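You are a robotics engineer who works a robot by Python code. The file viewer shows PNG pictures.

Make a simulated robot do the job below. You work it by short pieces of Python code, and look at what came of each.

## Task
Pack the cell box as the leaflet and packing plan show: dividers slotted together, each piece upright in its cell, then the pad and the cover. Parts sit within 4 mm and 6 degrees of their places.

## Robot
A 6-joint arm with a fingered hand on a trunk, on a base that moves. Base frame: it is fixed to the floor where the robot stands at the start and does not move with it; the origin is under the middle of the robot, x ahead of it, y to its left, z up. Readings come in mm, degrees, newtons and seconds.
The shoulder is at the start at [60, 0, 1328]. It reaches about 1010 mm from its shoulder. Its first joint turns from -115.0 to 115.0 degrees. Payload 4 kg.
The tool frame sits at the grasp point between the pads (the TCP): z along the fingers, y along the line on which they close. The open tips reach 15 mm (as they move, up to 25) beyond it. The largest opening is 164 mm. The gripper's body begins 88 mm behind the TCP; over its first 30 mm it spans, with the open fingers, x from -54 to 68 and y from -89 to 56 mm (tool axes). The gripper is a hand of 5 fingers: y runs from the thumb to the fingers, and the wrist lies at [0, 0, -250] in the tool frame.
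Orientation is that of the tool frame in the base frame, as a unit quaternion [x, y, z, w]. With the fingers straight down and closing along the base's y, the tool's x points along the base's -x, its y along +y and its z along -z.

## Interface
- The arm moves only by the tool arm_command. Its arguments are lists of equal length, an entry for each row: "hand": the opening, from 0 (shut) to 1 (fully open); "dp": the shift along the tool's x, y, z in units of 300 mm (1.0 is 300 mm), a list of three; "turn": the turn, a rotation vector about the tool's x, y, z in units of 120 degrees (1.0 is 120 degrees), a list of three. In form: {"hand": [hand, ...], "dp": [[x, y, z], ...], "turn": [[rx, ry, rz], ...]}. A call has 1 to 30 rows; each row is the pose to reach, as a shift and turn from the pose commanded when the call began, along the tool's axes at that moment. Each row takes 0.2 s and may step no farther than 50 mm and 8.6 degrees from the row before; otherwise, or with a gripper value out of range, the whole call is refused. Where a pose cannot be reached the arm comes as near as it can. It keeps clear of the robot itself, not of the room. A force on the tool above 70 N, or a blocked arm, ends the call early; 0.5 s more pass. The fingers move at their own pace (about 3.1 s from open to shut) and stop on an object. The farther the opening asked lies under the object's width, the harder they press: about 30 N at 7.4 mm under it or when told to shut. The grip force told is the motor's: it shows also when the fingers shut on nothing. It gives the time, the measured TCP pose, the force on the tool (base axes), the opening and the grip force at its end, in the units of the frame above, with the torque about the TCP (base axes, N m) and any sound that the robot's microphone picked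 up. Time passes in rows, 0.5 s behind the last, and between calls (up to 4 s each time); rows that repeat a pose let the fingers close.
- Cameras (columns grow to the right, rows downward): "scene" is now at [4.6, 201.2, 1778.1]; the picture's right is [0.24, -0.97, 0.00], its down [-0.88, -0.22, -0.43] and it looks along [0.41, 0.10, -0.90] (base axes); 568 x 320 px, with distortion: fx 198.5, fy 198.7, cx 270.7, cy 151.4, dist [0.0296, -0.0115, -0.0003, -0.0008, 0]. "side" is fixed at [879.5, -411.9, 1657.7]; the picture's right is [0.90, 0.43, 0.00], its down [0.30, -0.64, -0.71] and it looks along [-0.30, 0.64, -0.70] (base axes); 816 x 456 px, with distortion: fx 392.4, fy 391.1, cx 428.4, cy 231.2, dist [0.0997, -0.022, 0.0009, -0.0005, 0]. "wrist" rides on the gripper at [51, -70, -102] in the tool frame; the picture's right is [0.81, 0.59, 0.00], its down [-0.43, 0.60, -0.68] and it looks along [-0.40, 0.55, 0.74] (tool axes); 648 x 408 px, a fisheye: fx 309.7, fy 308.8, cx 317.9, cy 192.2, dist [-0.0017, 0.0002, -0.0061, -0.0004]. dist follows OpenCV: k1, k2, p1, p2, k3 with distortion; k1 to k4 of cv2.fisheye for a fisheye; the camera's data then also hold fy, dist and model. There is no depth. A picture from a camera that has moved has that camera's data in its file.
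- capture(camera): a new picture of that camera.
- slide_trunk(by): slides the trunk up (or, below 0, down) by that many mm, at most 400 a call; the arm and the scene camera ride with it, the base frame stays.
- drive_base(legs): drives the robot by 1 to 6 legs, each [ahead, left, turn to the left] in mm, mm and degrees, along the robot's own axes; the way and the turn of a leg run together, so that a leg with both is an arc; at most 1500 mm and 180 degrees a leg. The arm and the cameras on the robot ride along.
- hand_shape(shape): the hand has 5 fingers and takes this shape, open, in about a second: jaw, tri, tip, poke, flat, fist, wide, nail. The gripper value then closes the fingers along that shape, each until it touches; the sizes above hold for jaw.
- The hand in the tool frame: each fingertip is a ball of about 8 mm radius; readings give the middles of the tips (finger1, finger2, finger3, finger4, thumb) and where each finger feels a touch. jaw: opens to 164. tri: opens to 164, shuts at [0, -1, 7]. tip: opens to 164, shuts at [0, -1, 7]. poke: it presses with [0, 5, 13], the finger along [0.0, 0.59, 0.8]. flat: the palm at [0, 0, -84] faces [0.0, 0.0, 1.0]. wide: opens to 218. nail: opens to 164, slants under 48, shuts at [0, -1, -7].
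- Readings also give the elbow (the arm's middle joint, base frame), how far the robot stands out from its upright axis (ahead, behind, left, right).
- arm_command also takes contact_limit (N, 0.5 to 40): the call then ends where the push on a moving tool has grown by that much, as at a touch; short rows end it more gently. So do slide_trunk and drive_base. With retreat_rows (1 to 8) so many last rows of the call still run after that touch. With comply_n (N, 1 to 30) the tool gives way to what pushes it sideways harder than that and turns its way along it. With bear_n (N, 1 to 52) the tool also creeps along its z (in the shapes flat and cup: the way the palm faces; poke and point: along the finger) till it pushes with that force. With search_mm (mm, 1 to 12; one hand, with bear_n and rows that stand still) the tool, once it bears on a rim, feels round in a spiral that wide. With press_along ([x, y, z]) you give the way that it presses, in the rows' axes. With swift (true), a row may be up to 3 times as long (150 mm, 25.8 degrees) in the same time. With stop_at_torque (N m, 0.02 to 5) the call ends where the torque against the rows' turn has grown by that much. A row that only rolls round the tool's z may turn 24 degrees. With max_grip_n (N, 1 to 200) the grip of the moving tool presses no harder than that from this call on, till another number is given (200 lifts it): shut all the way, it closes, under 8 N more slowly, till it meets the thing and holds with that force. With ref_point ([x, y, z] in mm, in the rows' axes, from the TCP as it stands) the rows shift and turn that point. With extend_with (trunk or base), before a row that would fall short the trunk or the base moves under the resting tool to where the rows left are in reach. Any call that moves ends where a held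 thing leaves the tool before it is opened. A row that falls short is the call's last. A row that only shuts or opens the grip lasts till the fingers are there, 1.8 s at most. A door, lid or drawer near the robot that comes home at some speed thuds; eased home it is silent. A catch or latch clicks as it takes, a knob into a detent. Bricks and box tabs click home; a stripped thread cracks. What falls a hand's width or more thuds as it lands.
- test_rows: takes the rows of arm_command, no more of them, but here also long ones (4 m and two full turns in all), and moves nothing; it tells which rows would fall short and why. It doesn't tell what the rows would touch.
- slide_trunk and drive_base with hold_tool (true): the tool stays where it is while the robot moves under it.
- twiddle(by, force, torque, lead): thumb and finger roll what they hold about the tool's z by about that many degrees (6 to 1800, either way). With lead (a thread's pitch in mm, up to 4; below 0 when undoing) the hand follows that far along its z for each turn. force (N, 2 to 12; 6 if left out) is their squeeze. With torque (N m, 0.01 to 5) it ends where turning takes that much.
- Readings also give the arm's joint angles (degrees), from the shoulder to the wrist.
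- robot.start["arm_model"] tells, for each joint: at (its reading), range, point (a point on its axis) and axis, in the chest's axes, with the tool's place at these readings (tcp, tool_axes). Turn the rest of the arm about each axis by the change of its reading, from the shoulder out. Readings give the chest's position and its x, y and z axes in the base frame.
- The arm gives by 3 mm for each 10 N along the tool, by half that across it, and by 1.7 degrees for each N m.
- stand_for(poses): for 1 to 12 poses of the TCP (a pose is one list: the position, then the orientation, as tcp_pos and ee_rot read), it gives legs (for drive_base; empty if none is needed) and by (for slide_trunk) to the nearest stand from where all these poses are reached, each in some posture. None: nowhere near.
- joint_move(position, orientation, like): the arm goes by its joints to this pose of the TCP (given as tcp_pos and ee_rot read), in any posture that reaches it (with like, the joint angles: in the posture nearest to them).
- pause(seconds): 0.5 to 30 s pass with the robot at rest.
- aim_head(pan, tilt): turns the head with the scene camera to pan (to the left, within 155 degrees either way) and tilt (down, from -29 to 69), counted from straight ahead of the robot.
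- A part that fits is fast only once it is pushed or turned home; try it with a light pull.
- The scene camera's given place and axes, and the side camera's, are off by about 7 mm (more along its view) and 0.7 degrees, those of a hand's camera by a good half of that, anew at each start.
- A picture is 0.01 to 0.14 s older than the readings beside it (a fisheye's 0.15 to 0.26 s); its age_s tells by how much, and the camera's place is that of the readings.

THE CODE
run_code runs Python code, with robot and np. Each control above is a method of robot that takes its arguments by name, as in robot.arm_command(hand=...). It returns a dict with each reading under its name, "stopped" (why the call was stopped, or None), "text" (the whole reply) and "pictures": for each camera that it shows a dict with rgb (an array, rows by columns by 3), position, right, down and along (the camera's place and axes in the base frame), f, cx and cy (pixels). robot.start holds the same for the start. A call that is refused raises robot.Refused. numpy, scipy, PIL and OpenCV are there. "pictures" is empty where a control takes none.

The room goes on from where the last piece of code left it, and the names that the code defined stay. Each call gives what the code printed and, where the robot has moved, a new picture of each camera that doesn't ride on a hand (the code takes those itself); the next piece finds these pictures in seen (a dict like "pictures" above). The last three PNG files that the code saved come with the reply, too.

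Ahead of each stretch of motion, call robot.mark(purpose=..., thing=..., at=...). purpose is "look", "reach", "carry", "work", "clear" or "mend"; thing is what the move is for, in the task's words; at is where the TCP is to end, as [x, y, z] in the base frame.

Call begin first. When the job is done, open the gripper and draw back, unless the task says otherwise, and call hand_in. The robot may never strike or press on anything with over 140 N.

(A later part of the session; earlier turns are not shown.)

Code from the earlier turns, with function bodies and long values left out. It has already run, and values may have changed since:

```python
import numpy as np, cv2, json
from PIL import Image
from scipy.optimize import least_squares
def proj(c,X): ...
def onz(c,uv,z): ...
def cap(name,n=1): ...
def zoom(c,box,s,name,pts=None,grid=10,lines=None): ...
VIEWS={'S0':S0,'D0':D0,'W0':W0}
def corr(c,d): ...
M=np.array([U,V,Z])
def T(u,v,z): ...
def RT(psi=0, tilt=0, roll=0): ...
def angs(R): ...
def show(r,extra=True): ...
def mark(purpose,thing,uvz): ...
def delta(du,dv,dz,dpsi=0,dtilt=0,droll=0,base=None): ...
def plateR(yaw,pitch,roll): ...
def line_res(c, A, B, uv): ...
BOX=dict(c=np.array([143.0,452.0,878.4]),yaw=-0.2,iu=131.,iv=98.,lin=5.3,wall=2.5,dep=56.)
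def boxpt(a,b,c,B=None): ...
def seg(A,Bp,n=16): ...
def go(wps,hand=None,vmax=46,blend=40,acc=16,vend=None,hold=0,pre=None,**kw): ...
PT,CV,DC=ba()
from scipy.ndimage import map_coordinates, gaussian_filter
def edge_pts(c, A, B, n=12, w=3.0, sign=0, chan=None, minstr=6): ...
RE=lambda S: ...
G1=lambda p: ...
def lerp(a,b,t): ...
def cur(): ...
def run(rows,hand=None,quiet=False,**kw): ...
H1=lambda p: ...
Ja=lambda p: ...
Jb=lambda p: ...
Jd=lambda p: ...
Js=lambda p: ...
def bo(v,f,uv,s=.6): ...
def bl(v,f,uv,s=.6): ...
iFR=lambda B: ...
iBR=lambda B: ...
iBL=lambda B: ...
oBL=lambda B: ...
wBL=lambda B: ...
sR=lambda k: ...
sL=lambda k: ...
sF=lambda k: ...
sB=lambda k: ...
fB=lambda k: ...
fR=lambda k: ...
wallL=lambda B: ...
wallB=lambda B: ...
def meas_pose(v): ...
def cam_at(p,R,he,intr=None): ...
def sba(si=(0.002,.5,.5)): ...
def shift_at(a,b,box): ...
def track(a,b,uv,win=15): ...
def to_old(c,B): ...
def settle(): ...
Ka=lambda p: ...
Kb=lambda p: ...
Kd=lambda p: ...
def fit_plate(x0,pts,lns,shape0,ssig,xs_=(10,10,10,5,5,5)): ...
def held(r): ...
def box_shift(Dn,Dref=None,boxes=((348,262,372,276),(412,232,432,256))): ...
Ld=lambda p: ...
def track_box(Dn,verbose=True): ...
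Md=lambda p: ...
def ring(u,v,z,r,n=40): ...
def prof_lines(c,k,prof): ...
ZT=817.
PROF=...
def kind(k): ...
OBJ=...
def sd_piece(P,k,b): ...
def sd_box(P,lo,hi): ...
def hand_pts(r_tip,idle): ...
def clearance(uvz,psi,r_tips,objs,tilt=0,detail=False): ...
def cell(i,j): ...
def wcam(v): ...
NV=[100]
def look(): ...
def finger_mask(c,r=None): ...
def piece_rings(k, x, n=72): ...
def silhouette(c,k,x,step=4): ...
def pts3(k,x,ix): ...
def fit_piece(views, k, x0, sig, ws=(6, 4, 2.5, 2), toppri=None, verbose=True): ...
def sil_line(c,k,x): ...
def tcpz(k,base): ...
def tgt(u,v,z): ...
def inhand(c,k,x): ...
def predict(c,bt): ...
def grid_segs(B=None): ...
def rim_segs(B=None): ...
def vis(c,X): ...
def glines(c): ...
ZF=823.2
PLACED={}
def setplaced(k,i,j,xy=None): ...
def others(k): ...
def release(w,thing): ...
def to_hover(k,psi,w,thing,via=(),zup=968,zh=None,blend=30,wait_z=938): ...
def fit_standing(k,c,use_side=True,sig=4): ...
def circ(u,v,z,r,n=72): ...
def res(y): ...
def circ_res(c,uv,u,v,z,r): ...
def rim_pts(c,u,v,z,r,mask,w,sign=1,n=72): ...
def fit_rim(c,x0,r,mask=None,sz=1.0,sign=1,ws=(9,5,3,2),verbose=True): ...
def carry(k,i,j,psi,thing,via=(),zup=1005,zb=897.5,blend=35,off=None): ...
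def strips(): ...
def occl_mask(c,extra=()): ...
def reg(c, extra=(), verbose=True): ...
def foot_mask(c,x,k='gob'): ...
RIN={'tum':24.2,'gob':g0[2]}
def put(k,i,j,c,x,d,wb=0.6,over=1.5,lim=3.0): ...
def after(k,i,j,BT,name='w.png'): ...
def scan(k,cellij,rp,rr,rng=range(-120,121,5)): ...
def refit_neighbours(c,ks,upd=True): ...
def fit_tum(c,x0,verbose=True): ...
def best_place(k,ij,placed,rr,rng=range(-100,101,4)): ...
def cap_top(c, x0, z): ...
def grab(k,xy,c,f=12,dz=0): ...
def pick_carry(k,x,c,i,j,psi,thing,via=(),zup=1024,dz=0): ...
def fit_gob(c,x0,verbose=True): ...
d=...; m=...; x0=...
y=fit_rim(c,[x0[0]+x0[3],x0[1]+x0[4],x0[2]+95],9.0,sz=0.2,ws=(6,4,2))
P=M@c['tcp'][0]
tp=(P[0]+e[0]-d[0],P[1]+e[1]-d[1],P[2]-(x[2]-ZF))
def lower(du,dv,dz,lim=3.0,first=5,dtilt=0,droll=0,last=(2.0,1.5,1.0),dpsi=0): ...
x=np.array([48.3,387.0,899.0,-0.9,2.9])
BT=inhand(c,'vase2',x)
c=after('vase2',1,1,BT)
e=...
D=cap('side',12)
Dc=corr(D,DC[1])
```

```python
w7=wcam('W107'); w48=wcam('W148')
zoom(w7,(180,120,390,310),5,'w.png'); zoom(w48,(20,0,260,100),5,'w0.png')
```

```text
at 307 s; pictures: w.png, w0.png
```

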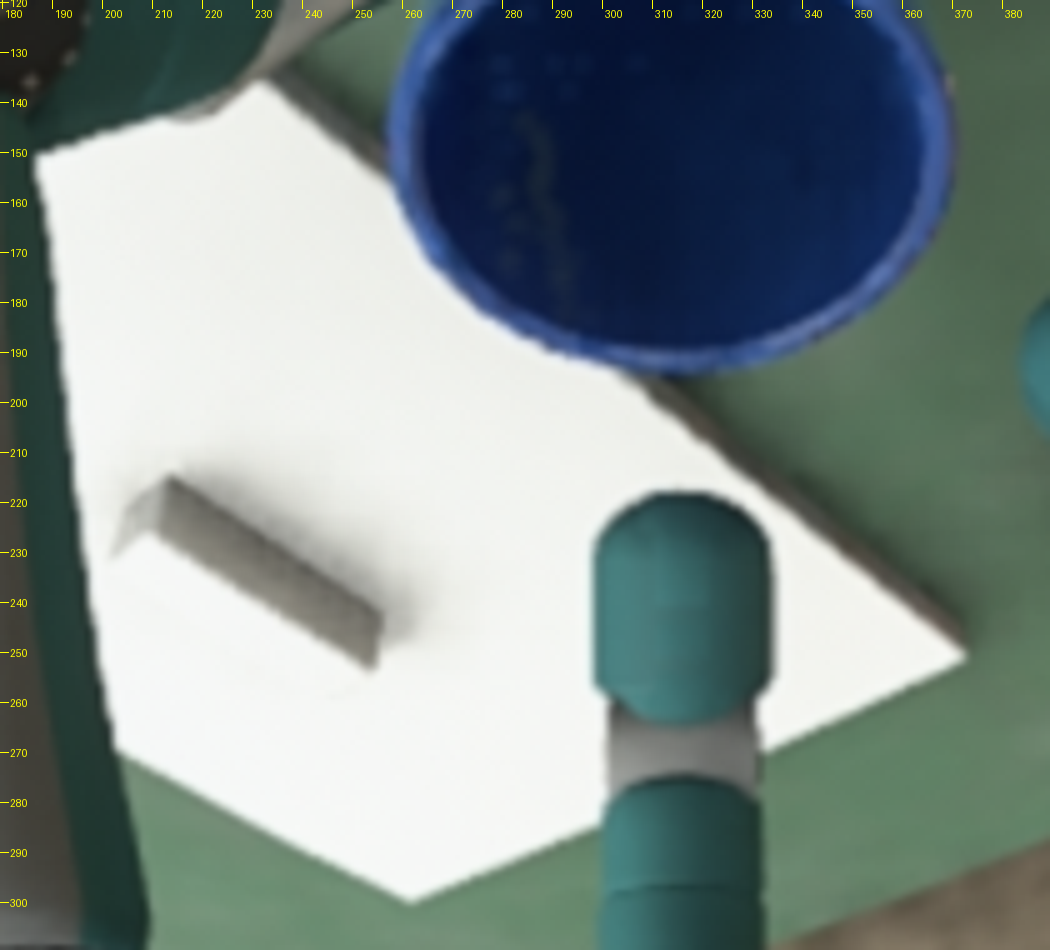

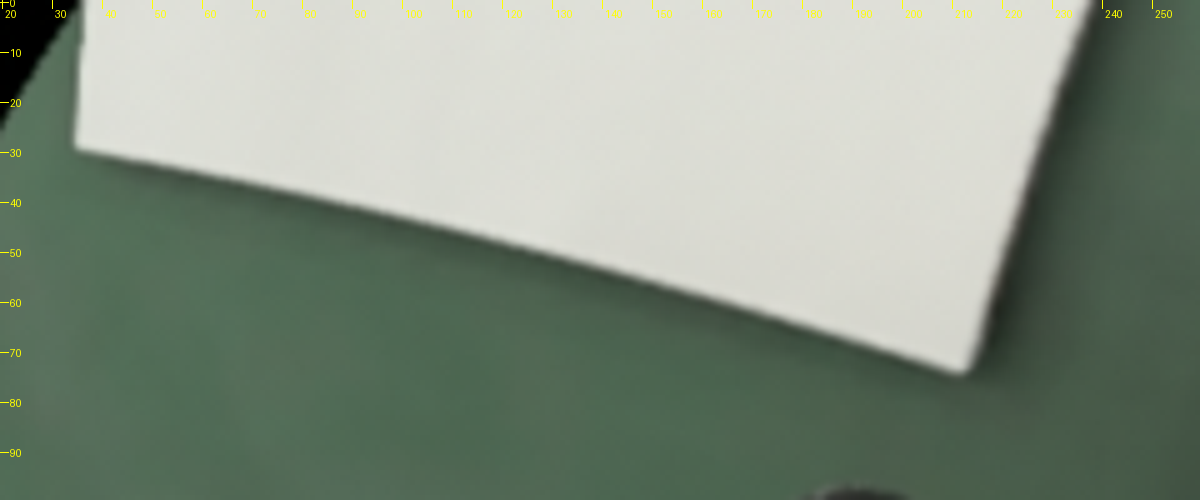

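```python
def rect_pt(y,a,b,z):
    t=np.radians(y[2]); return T(y[0]+a*np.cos(t)-b*np.sin(t),y[1]+a*np.sin(t)+b*np.cos(t),z)
# y: u,v,yaw,half u,half v,top z,handle half u,handle half v,handle top z
obs=[(Dc,'P',-1,-1,(470.3,306.7)),(Dc,'P',-1,1,(558.3,276.8)),(Dc,'P',1,1,(608.6,338.7)),(Dc,'P',1,-1,(509.5,378)),
     (w7,'P',-1,-1,(231.5,134.8)),(w7,'P',-1,1,(373,250.7)),(w7,'P',1,1,(261.3,300)),(w48,'P',1,1,(34,29)),(w48,'P',-1,1,(212.5,74.5)),
     (w7,'Hb',-1,-1,(212.8,214)),(w7,'Ht',-1,-1,(209,225.2)),(w7,'Hb',-1,1,(256,242.5)),(w7,'Ht',-1,1,(254.3,253.7)),(w7,'Ht',1,-1,(201,231.5)),
     (Dc,'Ht',-1,-1,(524.3,318.8)),(Dc,'Ht',1,-1,(528.7,324.3)),(Dc,'Ht',1,1,(550.3,316.5)),(Dc,'Hb',1,-1,(528.3,328)),(Dc,'Hb',1,1,(550,320.3))]
def res(y):
    r=[]
    for c_,t,a,b,uv in obs:
        X=rect_pt(y,a*y[3],b*y[4],y[5]) if t=='P' else rect_pt(y,a*y[6],b*y[7],y[5] if t=='Hb' else y[8])
        r.append(proj(c_,X)[0]-uv)
    return np.concatenate(r)
s=least_squares(res,[541,724,0,95,128,826,8,27,840],loss='soft_l1'); PAD=s.x; print(PAD.round(1),np.abs(s.fun).max().round(1)); print(s.fun.reshape(-1,2).round(1).T)
w11=wcam('W111'); w47=wcam('W147'); w42=wcam('W142')
zoom(w47,(200,240,380,370),6,'w.png'); zoom(w42,(480,190,648,390),5,'w0.png'); zoom(w11,(200,80,510,370),3.5,'w1.png')
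```

```text
[541.9 723.9  -0.7  94.9 126.8 829.1   7.3  30.  844.6] 47.1
[[  1.6   1.1   0.5   1.4 -47.1  -0.5  -0.9   1.3   0.9   0.2   0.4   0.3
    0.2   0.5   1.5   0.5   1.1  -0.2   0. ]
 [ -0.5   0.2   0.1  -1.4 -39.9   1.7   0.4  -1.7  -0.1  -0.2   0.2   0.3
    0.5  -0.3   0.6   0.2   0.2   0.1  -0.1]]
at 307 s; pictures: w.png, w0.png, w1.png
```

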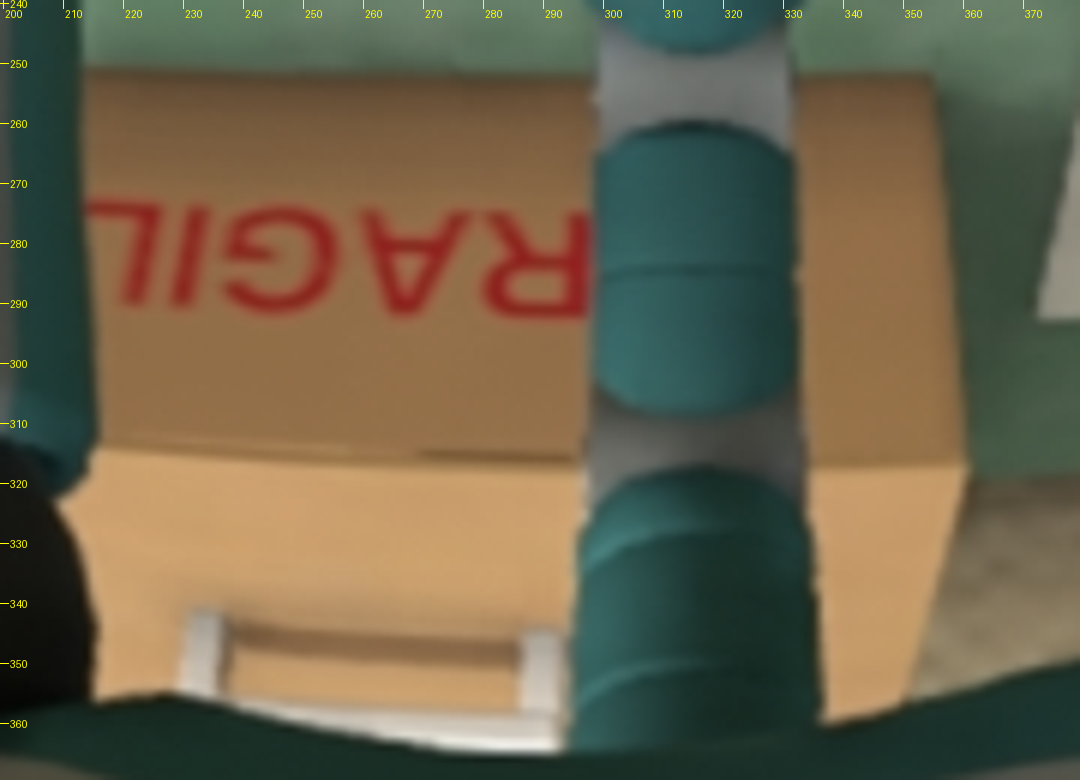

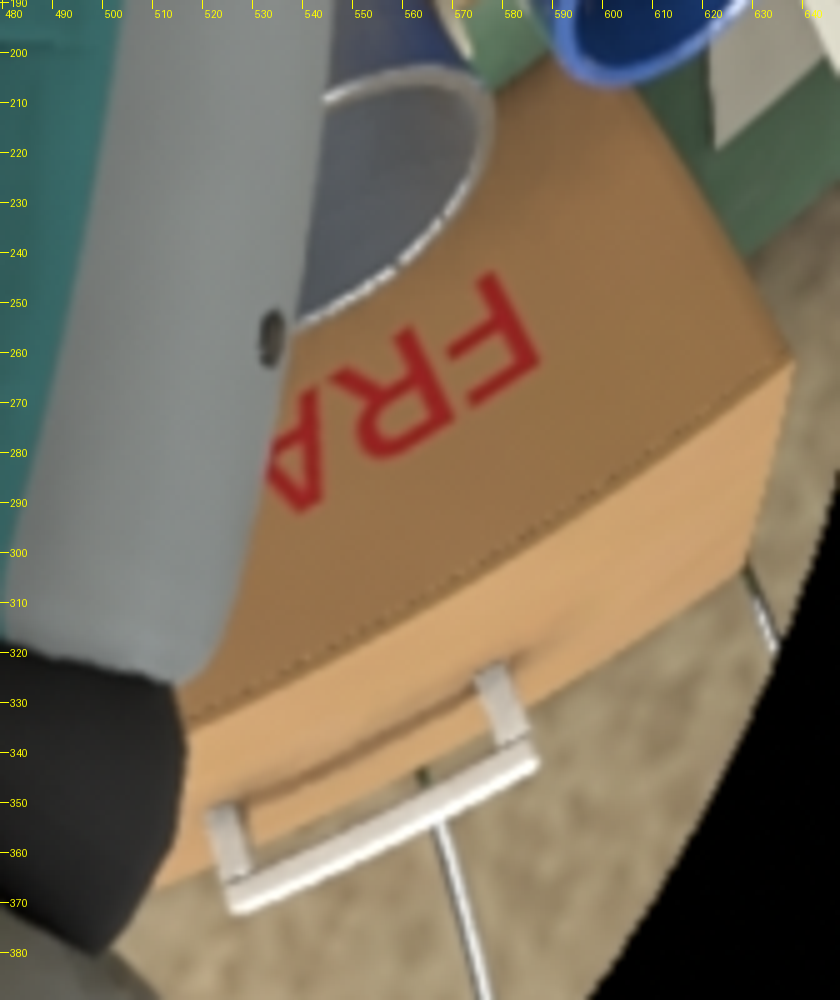

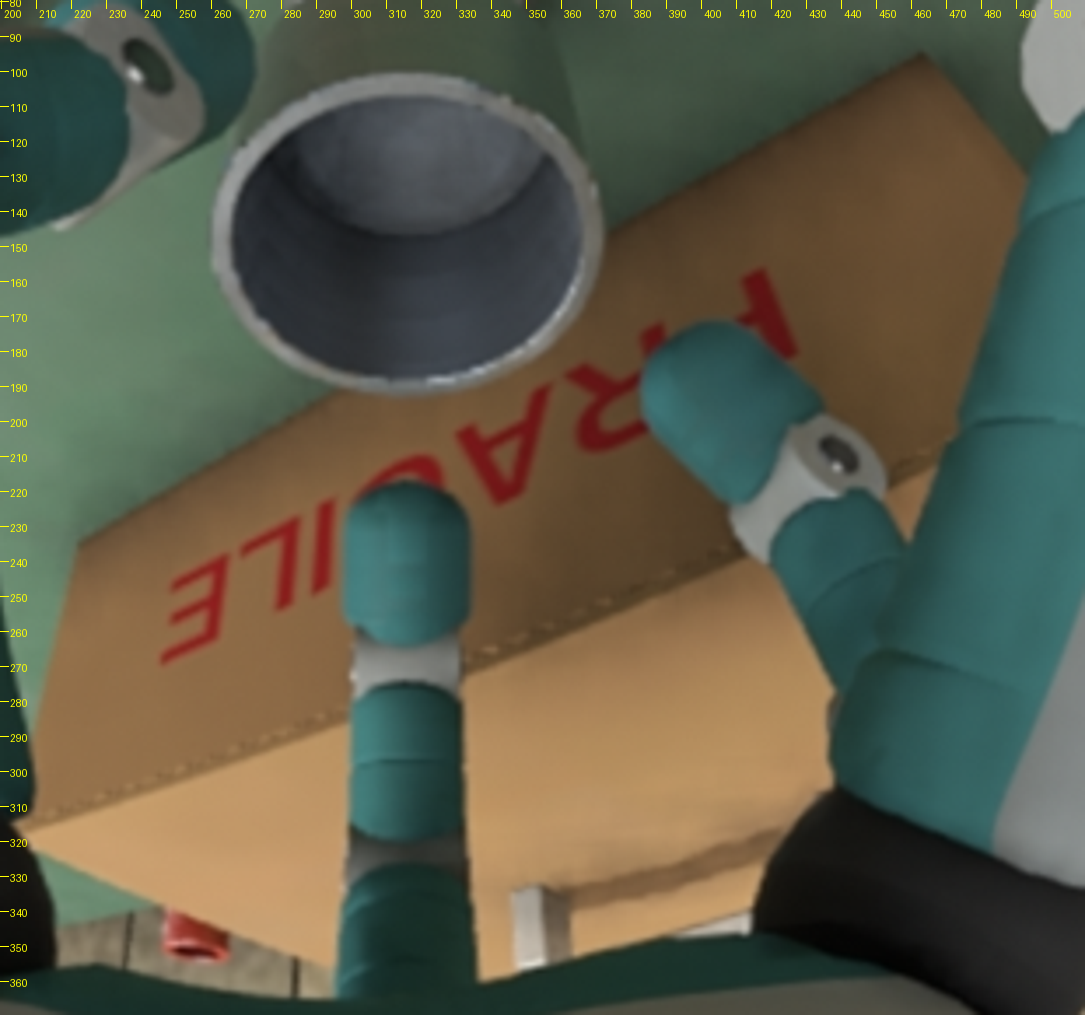

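```python
r=release(33,'vase'); show(r)
p=M@cur()[0]; mark('reach','pad',tgt(PAD[0],PAD[1],PAD[5]+16))
r=go([((p[0],p[1],972),cur()[1]),((400,620,972),RT(-70)),(tgt(PAD[0],PAD[1],915),RT(-90.5)),(tgt(PAD[0],PAD[1],880),RT(-90.5))],hand=lambda q,i,n:(33 if i<3 else 36)/164,blend=35)
c=look(); print(M@c['tcp'][0],angs(c['tcp'][1]))
def pad_lines(c,y):
    L=[]; S=[(-1,-1),(1,-1),(1,1),(-1,1)]
    for hu,hv,z in ((y[3],y[4],y[5]),(y[6],y[7],y[5]),(y[6],y[7],y[8])):
        for i in range(4):
            P=seg(rect_pt(y,S[i][0]*hu,S[i][1]*hv,z),rect_pt(y,S[(i+1)%4][0]*hu,S[(i+1)%4][1]*hv,z),30); P=P[vis(c,P)]
            if len(P)>1: L.append(proj(c,P))
    return L
zoom(c,(0,0,648,408),2,'w.png',lines=pad_lines(c,PAD))
D=cap('side',12); Dc=corr(D,DC[1]); DP=D
zoom(Dc,(320,175,450,300),9,'s.png',lines=[proj(Dc,circ(*cell(*ij),ZF+PROF[kind(k)][-1][0],PROF[kind(k)][-1][1])) for k,ij in PLACED.items()])
Sn=cap('scene',12); SP=Sn; zoom(Sn,(190,15,350,205),6,'s2.png')
```

```text
t 308.7 uvz [ 42.9 386.8 916.6] psi,tilt,roll [-10.3   -0.05  -0.15] F [ 0.1 -0.7  0.4] Tq [ 0.03 -0.02  0.  ] w 34.0 g 0.1 stop None
    mean force: [-0.02, -0.05, -0.19]
    fingertips: [[110.7, -36.4, -9.5], [15.0, 18.7, 5.8], [-14.9, 21.7, 7.7], [-110.7, -35.8, -8.6], [0.2, -25.1, 5.7]]
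    touch: [-, [21.8, 39.5, -2.3], -, -, -]
    joint angles: [-44.0, 41.5, 0.0, 133.1, -0.8, 5.3, 55.7]
    joints allow a turn about the tool's z of: [120.0, -230.0]
t 313.4 uvz [541.9 721.9 879.7] psi,tilt,roll [-90.39  -0.21   0.09] F [0.4 0.6 0.3] Tq [ 0.01 -0.    0.  ] w 35.3 g 0.1 stop None
    fingertips: [[113.2, -36.5, -11.7], [15.2, 21.1, 7.0], [-14.9, 21.7, 7.7], [-113.3, -36.2, -11.5], [0.6, -26.0, 7.4]]
    joint angles: [24.8, 69.1, 0.0, 71.1, 0.1, 40.0, 66.3]
    joints allow a turn about the tool's z of: [100.0, -240.0]
    est [541.  722.7 881. ] [-90.47  -0.06   0.03]
[542.97187525 722.25898903 877.67844273] [-90.40247117  -0.23759702   0.11888249]
at 314 s; pictures: scene, side, w.png, s.png, s2.png
```

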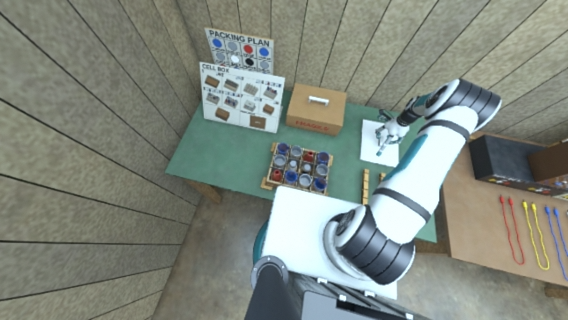

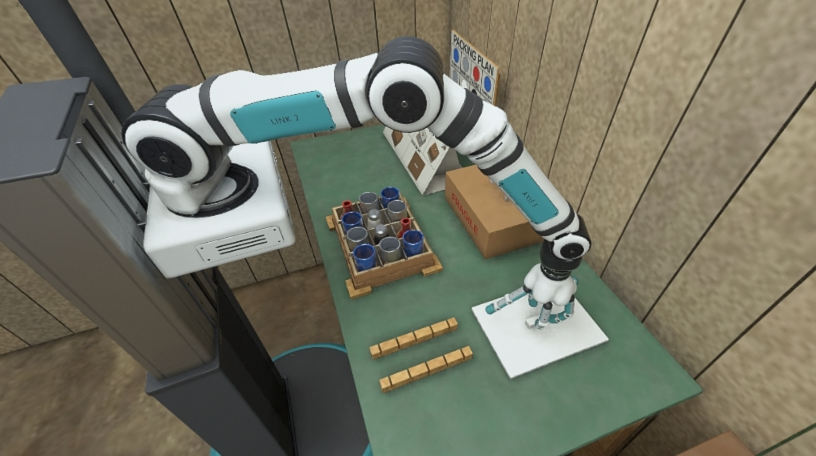

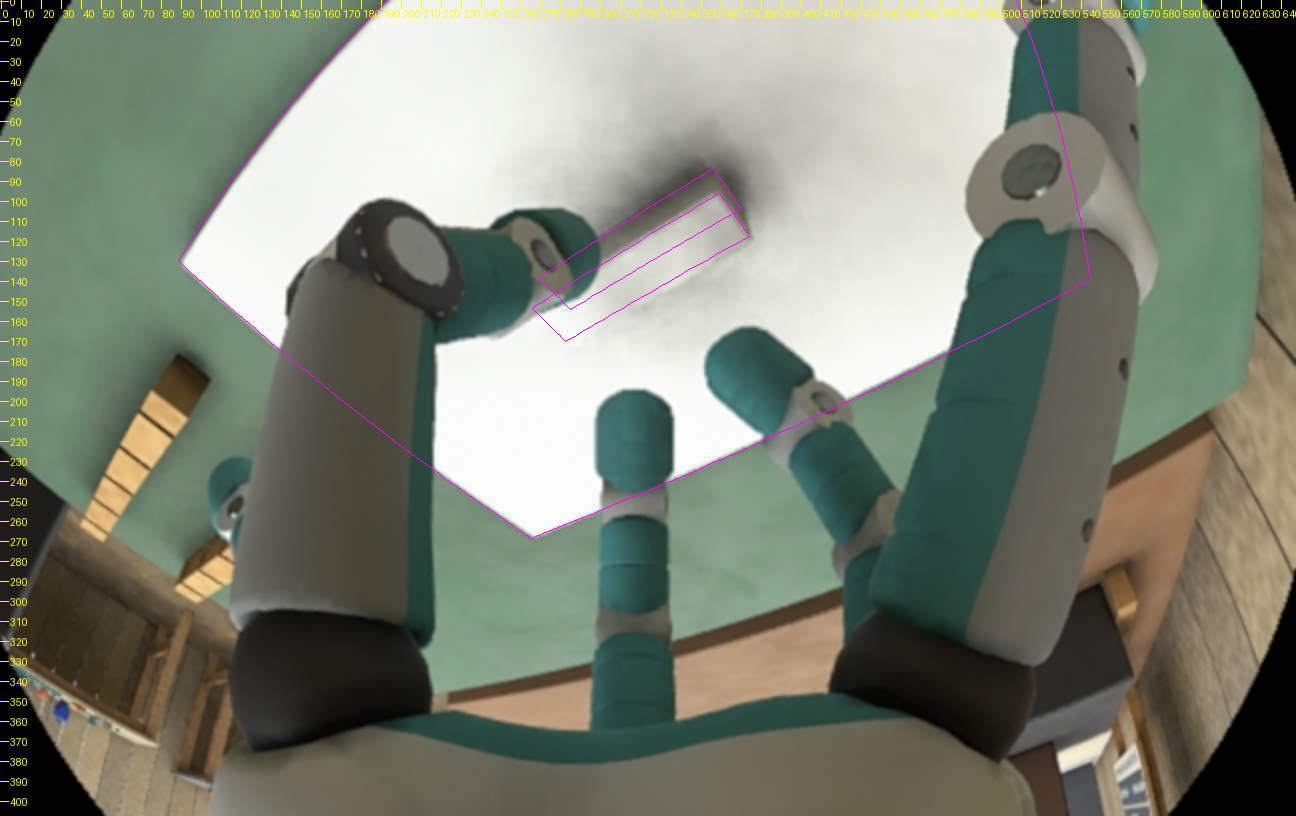

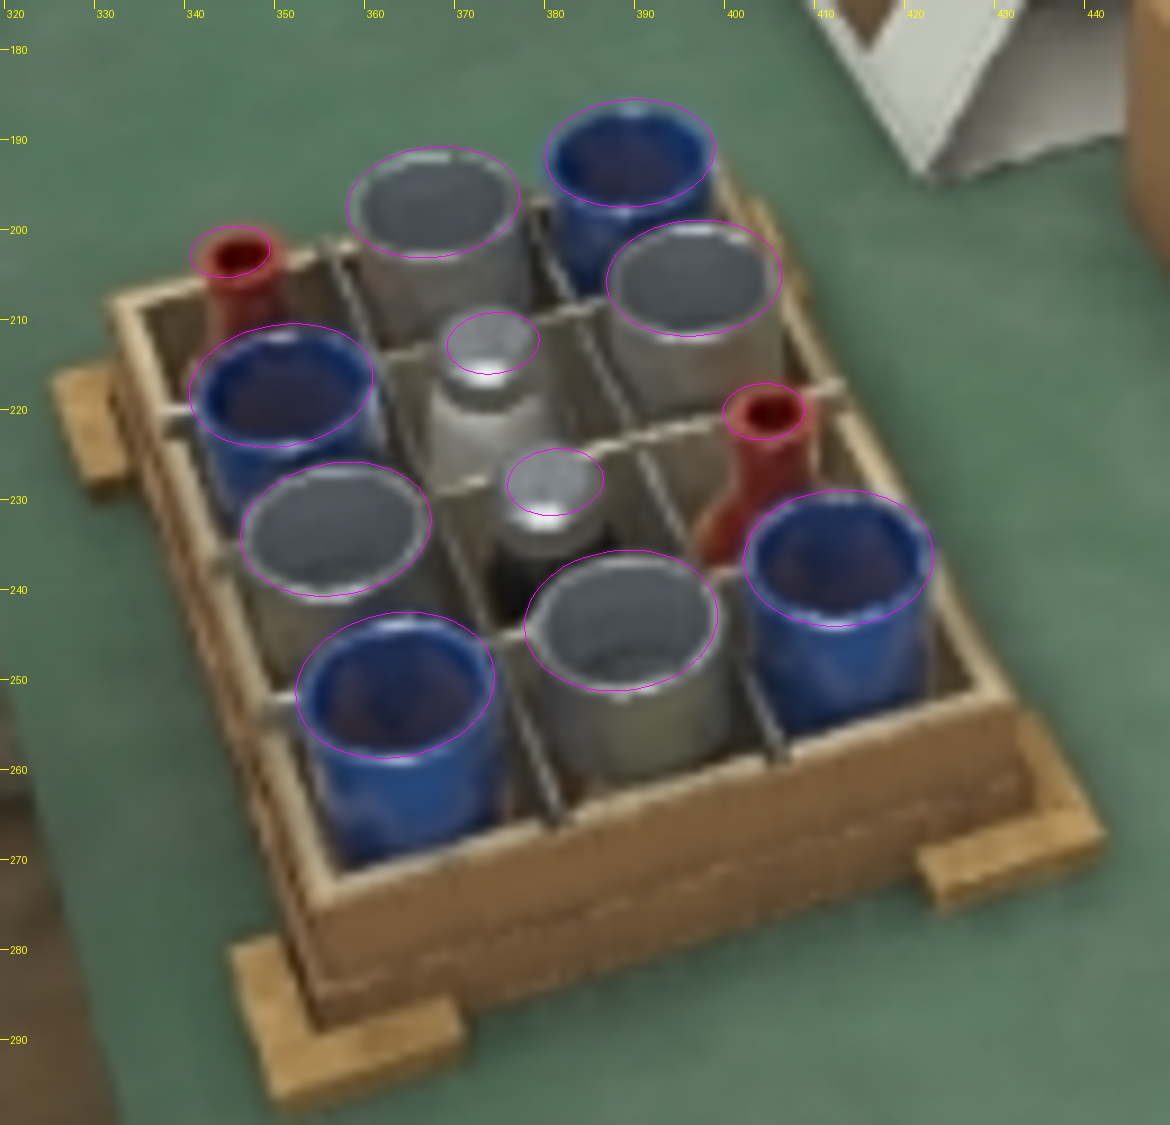

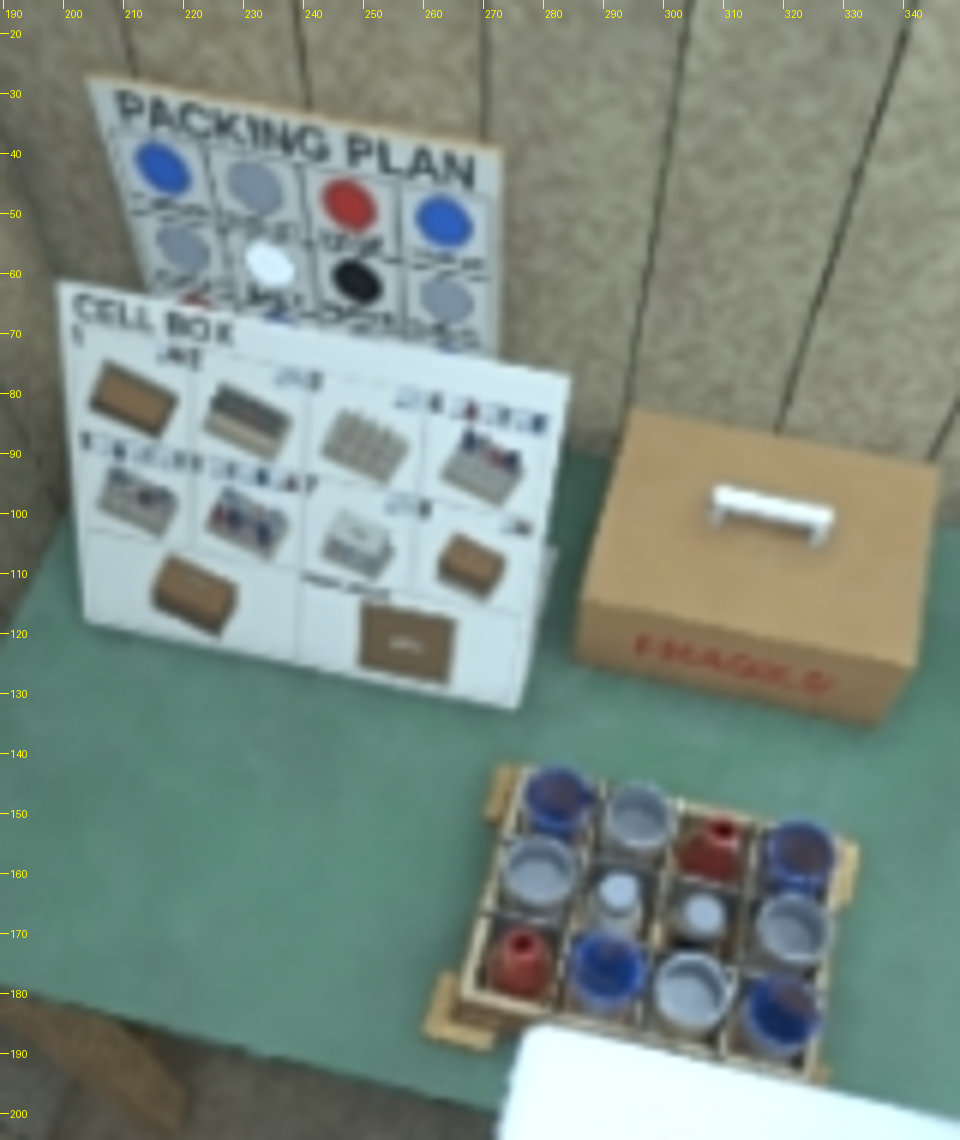

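```python
keep=dict(PLACED)
for v in ['W109','W111','W117','W121','W133','W137','W141','W145']:
    cw=wcam(v); mm=finger_mask(cw,VIEWS[v]['_r']); cc=cell(3,3)
    try:
        yy=fit_rim(cw,[cc[0],cc[1]+1,918.2],9.0,mask=mm,sz=0.02,ws=(4,3,2),verbose=False); E=rim_pts(cw,*yy,9.0,mm,2)
        dd=reg(cw,verbose=False); print(v,'vase1 off',(yy[:2]-cc).round(1),'grid',dd.round(1),'n',len(E),'dist',np.linalg.norm(cw['position']-T(*yy)).round())
    except Exception as e: print(v,'-')
Dc=corr(DP,DC[1])
for k,ij in PLACED.items():
    if kind(k) in RIN:
        cc=cell(*ij); yy=fit_rim(Dc,[cc[0],cc[1],918.2],RIN[kind(k)],sz=0.01,ws=(1.6,1.2,1.0),verbose=False); print(k,ij,(yy[:2]-cc).round(1))
g=DP['rgb'].astype(float).mean(2)
for k in ('vase1','vase2'):
    cc=cell(*PLACED[k]); uv=proj(Dc,T(*cc,918.2))[0]; yy,xx=np.mgrid[:456,:816]; w=np.clip(60-g,0,None)*(np.hypot(xx-uv[0]-.7,(yy-uv[1])*1.4)<4.2)
    q=np.array([(w*xx).sum(),(w*yy).sum()])/w.sum(); print(k,'hole',q.round(2),uv.round(2),((M@onz(Dc,q[None],918.2)[0])[:2]-cc).round(1))
```

```text
W109 vase1 off [1.  2.9] grid [0.2 1.1] n 72 dist 191.0
W111 vase1 off [1.2 1.3] grid [ 0.  -0.6] n 72 dist 174.0
W117 vase1 off [0. 1.] grid [-0.1  0.4] n 0 dist 269.0
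W121 vase1 off [0. 1.] grid [ 0.  -1.4] n 0 dist 225.0
W133 vase1 off [0. 1.] grid [-0.4  1.8] n 0 dist 276.0
W137 vase1 off [1.4 1.4] grid [-0.3 -0.1] n 72 dist 295.0
W141 vase1 off [0. 1.] grid [-0.9 -0.1] n 0 dist 265.0
W145 vase1 off [-0.5  1.2] grid [-0.2 -0.3] n 48 dist 287.0
vase1 (3, 3) [4.1 2. ]
tum4 (4, 3) [-1.5  0.6]
gob4 (2, 3) [-0.3 -0.7]
tum3 (1, 3) [ 1.3 -0.6]
gob3 (4, 2) [-0.2  0.2]
gob2 (1, 2) [-0.9 -0.2]
tum2 (4, 1) [ 0.6 -0.2]
gob1 (3, 1) [-2.4 -0.7]
tum1 (2, 1) [0.  0.8]
vase2 (1, 1) [4.6 2.4]
vase1 hole [405.22 220.54] [404.35 220.22] [2.1 1.7]
vase2 hole [346.22 203.09] [345.08 202.48] [3.8 2.3]
at 314 s; pictures: none, as the robot has not moved
```

```python
SP=cap('scene',30); Sc2=corr(SP,DC[0])
cups=[k for k in PLACED if kind(k) in('tum','gob')]
zoom(Sc2,(255,135,340,200),14,'s.png',lines=[proj(Sc2,circ(*cell(*ij),ZF+PROF[kind(k)][-1][0],PROF[kind(k)][-1][1])) for k,ij in PLACED.items()]+[proj(Sc2,seg(*l,4)) for l in rim_segs()])
zoom(Sc2,(255,135,340,200),14,'s2.png')
```

```text
at 314 s; pictures: s.png, s2.png
```

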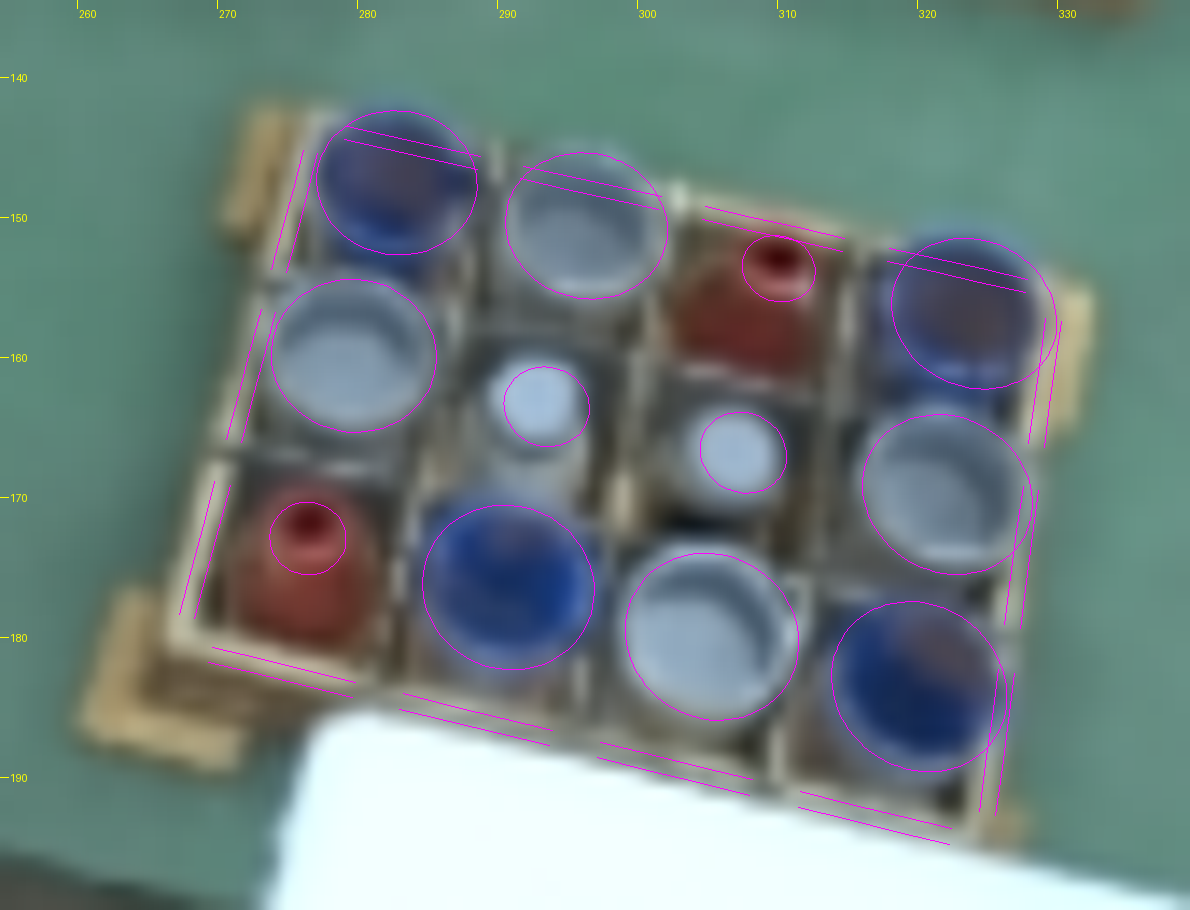

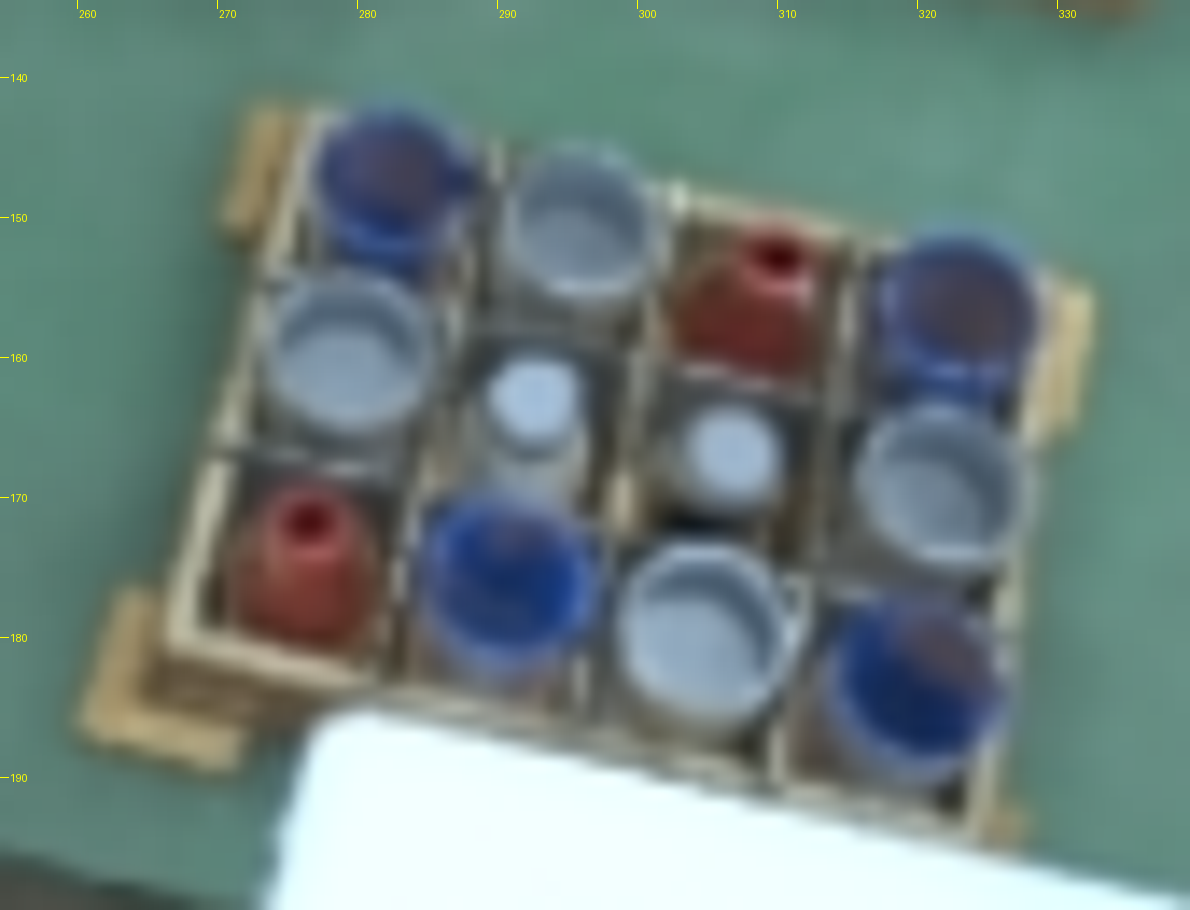

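```python
Db=obs[0][0]; cc=cell(1,1)
ims=[]
for cam in (Db,Dc):
    zoom(cam,(330,185,380,225),14,'t.png',lines=[proj(cam,circ(*cc,918.2,13.3)),proj(cam,circ(*cell(1,2),918.2,27.5))],grid=5); ims.append(Image.open('t.png').copy())
    zoom(cam,(330,185,380,225),14,'t.png',grid=5); ims.append(Image.open('t.png').copy())
W=Image.new('RGB',(1400,1120)); [W.paste(im,((i//2)*700,(i%2)*560)) for i,im in enumerate(ims)]; W.save('s.png')
w51=wcam('W151'); zoom(w51,(220,0,460,260),4,'w.png',lines=glines(w51)+[proj(w51,circ(*cc,918.2,9))])
```

```text
at 314 s; pictures: t.png, s.png, w.png
```

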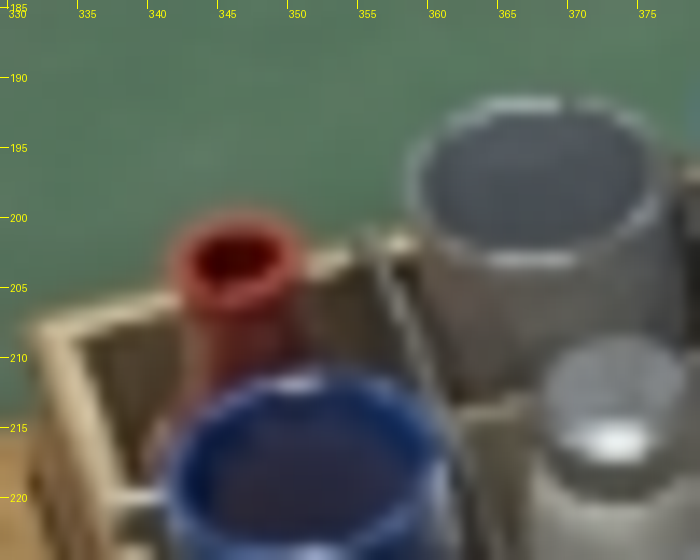

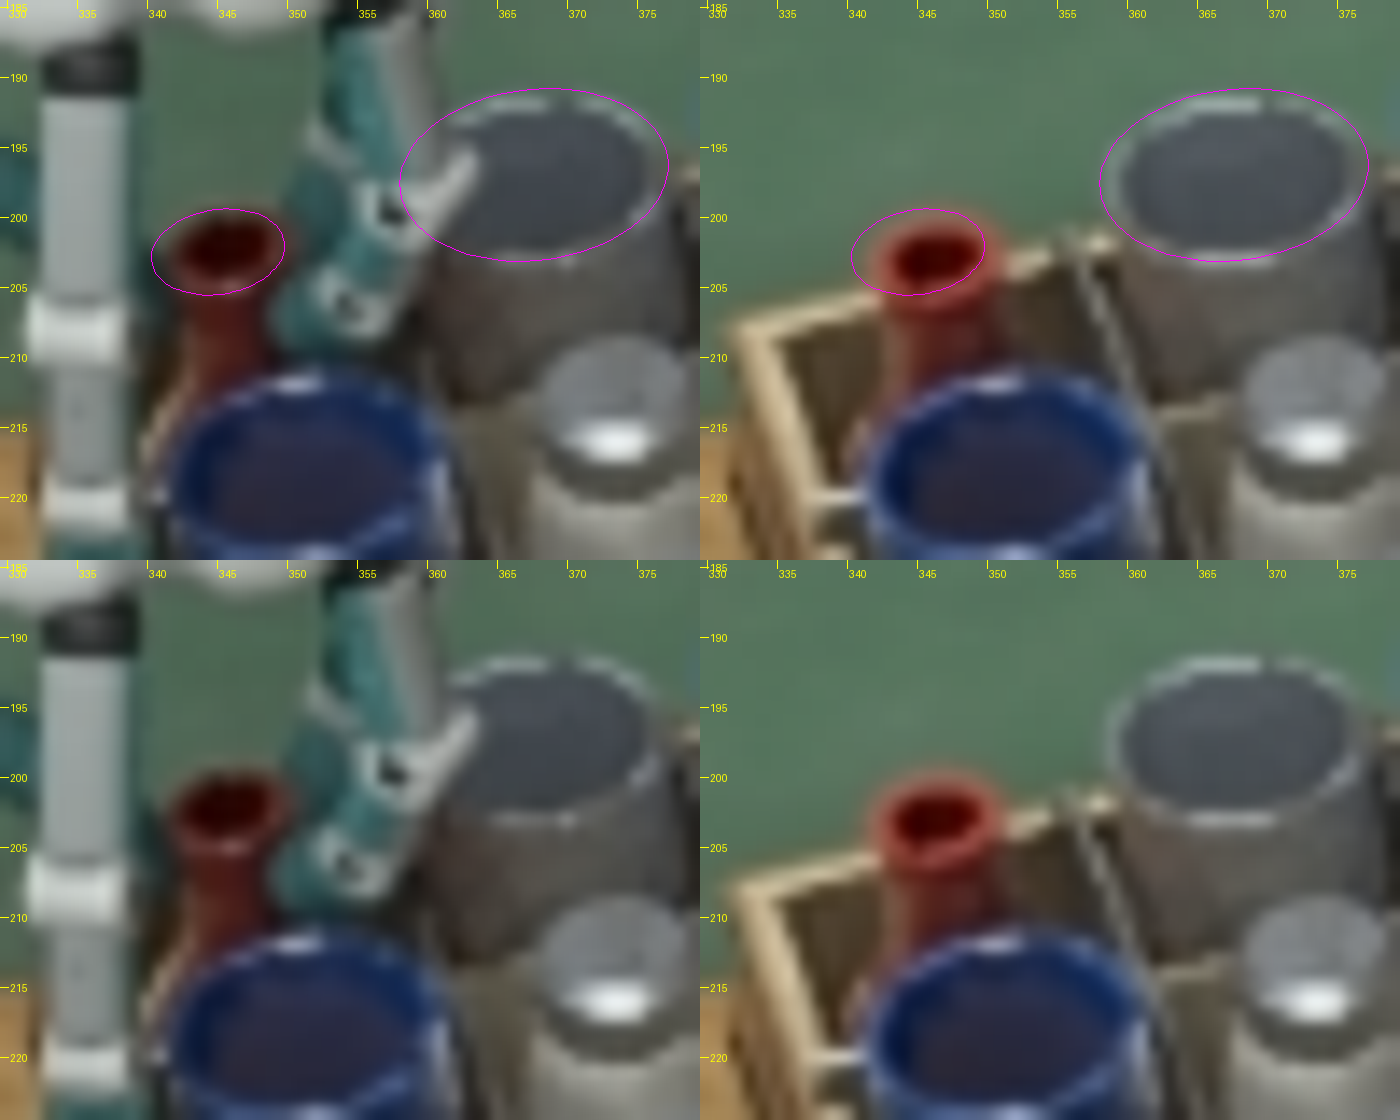

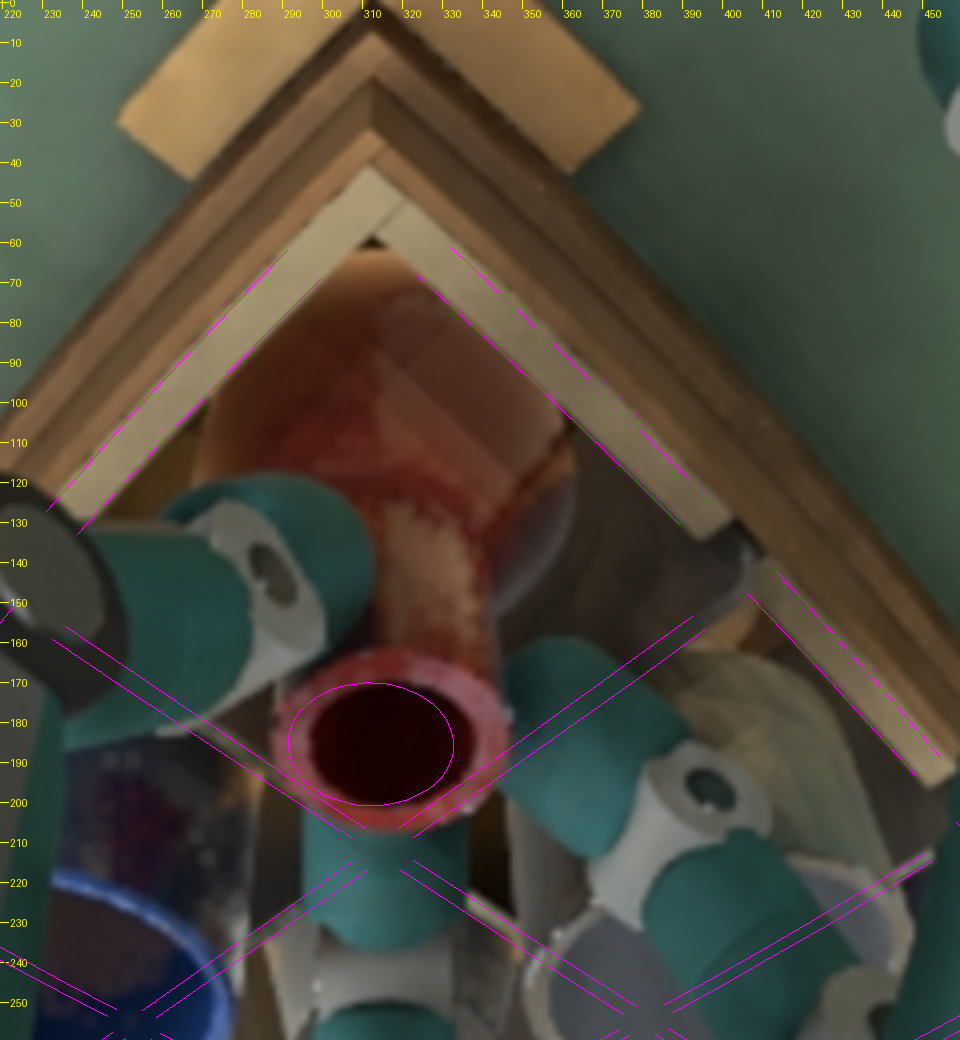

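```python
# wrist picture before release: walls and lip
lns=[]; out={}
for nm,A,B,n in [('front in',(-128,-97.5),(-75,-97.5),(0,1)),('front out',(-130,-102.8),(-75,-102.8),(0,1)),('left in',(-131,-94),(-131,-42),(1,0)),('left out',(-136.3,-96),(-136.3,-42),(1,0)),('left in2',(-131,-24),(-131,20),(1,0)),('left out2',(-136.3,-24),(-136.3,20),(1,0))]:
    E=edge_pts(w51,boxpt(*A,0),boxpt(*B,0),n=14,w=3,minstr=3); P=(onz(w51,E,879.5)-boxpt(*A,0))@plateR(BOX['yaw'],0,0); print(nm,len(E),np.median(P[:,:2]@np.array(n)).round(2))
for z in (918.2,919.2): print(z,(fit_rim(w51,[44,388,z],9.0,sz=0.01,verbose=False)[:2]-cc).round(2))
# template shift of the lip in the side pictures
def hole(cam,uv,thr):
    g=cam['rgb'][...,0].astype(float)*0.5+cam['rgb'][...,1]*0.5; Y,X=np.mgrid[-5:5:.1,-7:7:.1]; q=np.array(uv,float)
    for it in range(4):
        v=map_coordinates(g,[Y+q[1],X+q[0]],order=3); m_=(np.hypot(X/4.0,Y/2.6)<1); lo=v[m_].min(); ring=np.median(v[(np.abs(np.hypot(X/4.0,Y/2.6)-1)<.1)])
        w=(v<lo+thr*(ring-lo))&m_; q=q+[X[w].mean(),Y[w].mean()]
    return q
J=np.array([(proj(Dc,T(*(np.array([*cc,918.2])+e)))[0]-proj(Dc,T(*cc,918.2))[0]) for e in np.eye(3)]).T; print(J.round(3))
for thr in (0.3,0.5):
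    a=hole(Db,(345.3,202.1),thr); b=hole(Dc,(346.1,202.9),thr); m0=proj(Dc,T(*cc,918.2))[0]
    v1=hole(Dc,(405.1,220.3),thr); m1=proj(Dc,T(*(cell(3,3)+[1.0,1.8]),918.2))[0]
    print(thr,'before',(a-m0).round(2),'after',(b-m0).round(2),'vase1 bias',(v1-m1).round(2),'move',np.linalg.solve(J[:,:2],b-a).round(1),'move if 1 mm drop',np.linalg.solve(J[:,:2],b-a+J[:,2]).round(1),'abs',np.linalg.solve(J[:,:2],b-m0-(v1-m1)).round(1))
```

```text
front in 14 0.32
front out 13 -0.27
left in 14 -0.22
left out 14 -0.85
left in2 13 -0.27
left out2 14 -0.88
918.2 [-1.61  1.68]
919.2 [-2.27  1.07]
[[ 0.084  0.348 -0.056]
 [ 0.215 -0.087 -0.264]]
0.3 before [ 0.6  -0.27] after [1.15 0.59] vase1 bias [0.19 0.27] move [4.2 0.6] move if 1 mm drop [3.  0.7] abs [2.4 2.2]
0.5 before [ 0.58 -0.28] after [1.16 0.6 ] vase1 bias [0.26 0.24] move [4.3 0.6] move if 1 mm drop [3.1 0.7] abs [2.5 2. ]
at 314 s; pictures: none, as the robot has not moved
```

```python
wp=wcam('W%d'%NV[0]); zoom(wp,(250,60,400,190),7,'w.png',lines=pad_lines(wp,PAD)); zoom(wp,(250,60,400,190),7,'w0.png')
m=finger_mask(wp,VIEWS['W%d'%NV[0]]['_r']); m=cv2.dilate(m,np.ones((15,15),np.uint8))
def pad_edges(c,y,m,w=4,sides=range(4),f=None):
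    S=[(-1,-1),(1,-1),(1,1),(-1,1)]; out=[]
    for i in sides:
        A=np.array(S[i],float); B=np.array(S[(i+1)%4],float); A,B=A*.97+B*.03,B*.97+A*.03
        f_=f or (lambda a,b:rect_pt(y,a*y[3],b*y[4],y[5]))
        P=seg(f_(*A),f_(*B),40); 
        E=edge_pts(c,P[0],P[-1],n=40,w=w,minstr=15)
        if len(E) and m is not None: E=E[m[E[:,1].astype(int),E[:,0].astype(int)]==0]
        out.append((i,E))
    return out
ED=[(wp,pad_edges(wp,PAD,m),1.0),(w48,pad_edges(w48,PAD,finger_mask(w48,VIEWS['W148']['_r'])),1.5),(Db,pad_edges(Db,PAD,None,w=2.5),0.7)]
print([[len(e) for i,e in x[1]] for x in ED])
S4=[(-1,-1),(1,-1),(1,1),(-1,1)]
def res(y):
    r=[]
    for c_,ed,sg in ED:
        for i,E in ed:
            if len(E): r.append(line_res(c_,rect_pt(y,S4[i][0]*y[3],S4[i][1]*y[4],y[5]),rect_pt(y,S4[(i+1)%4][0]*y[3],S4[(i+1)%4][1]*y[4],y[5]),E)/sg)
    return np.concatenate(r)
s=least_squares(res,PAD[:6],loss='cauchy'); print(s.x.round(2),np.median(np.abs(s.fun)).round(2))
# thickness seen on the pad's side in the earlier wrist view
for uv in [(340,224.3),(355,236.3)]: pass
zoom(w7,(300,185,380,260),10,'w1.png',lines=[proj(w7,seg(rect_pt(s.x,-s.x[3],-s.x[4],z),rect_pt(s.x,-s.x[3],s.x[4],z),30)) for z in (s.x[5],ZT)])
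```

```text
[[14, 5, 0, 18], [0, 2, 40, 9], [40, 40, 40, 40]]
[542.37 723.27  -0.42  95.12 129.2  826.62] 0.26
at 314 s; pictures: w.png, w0.png, w1.png
```

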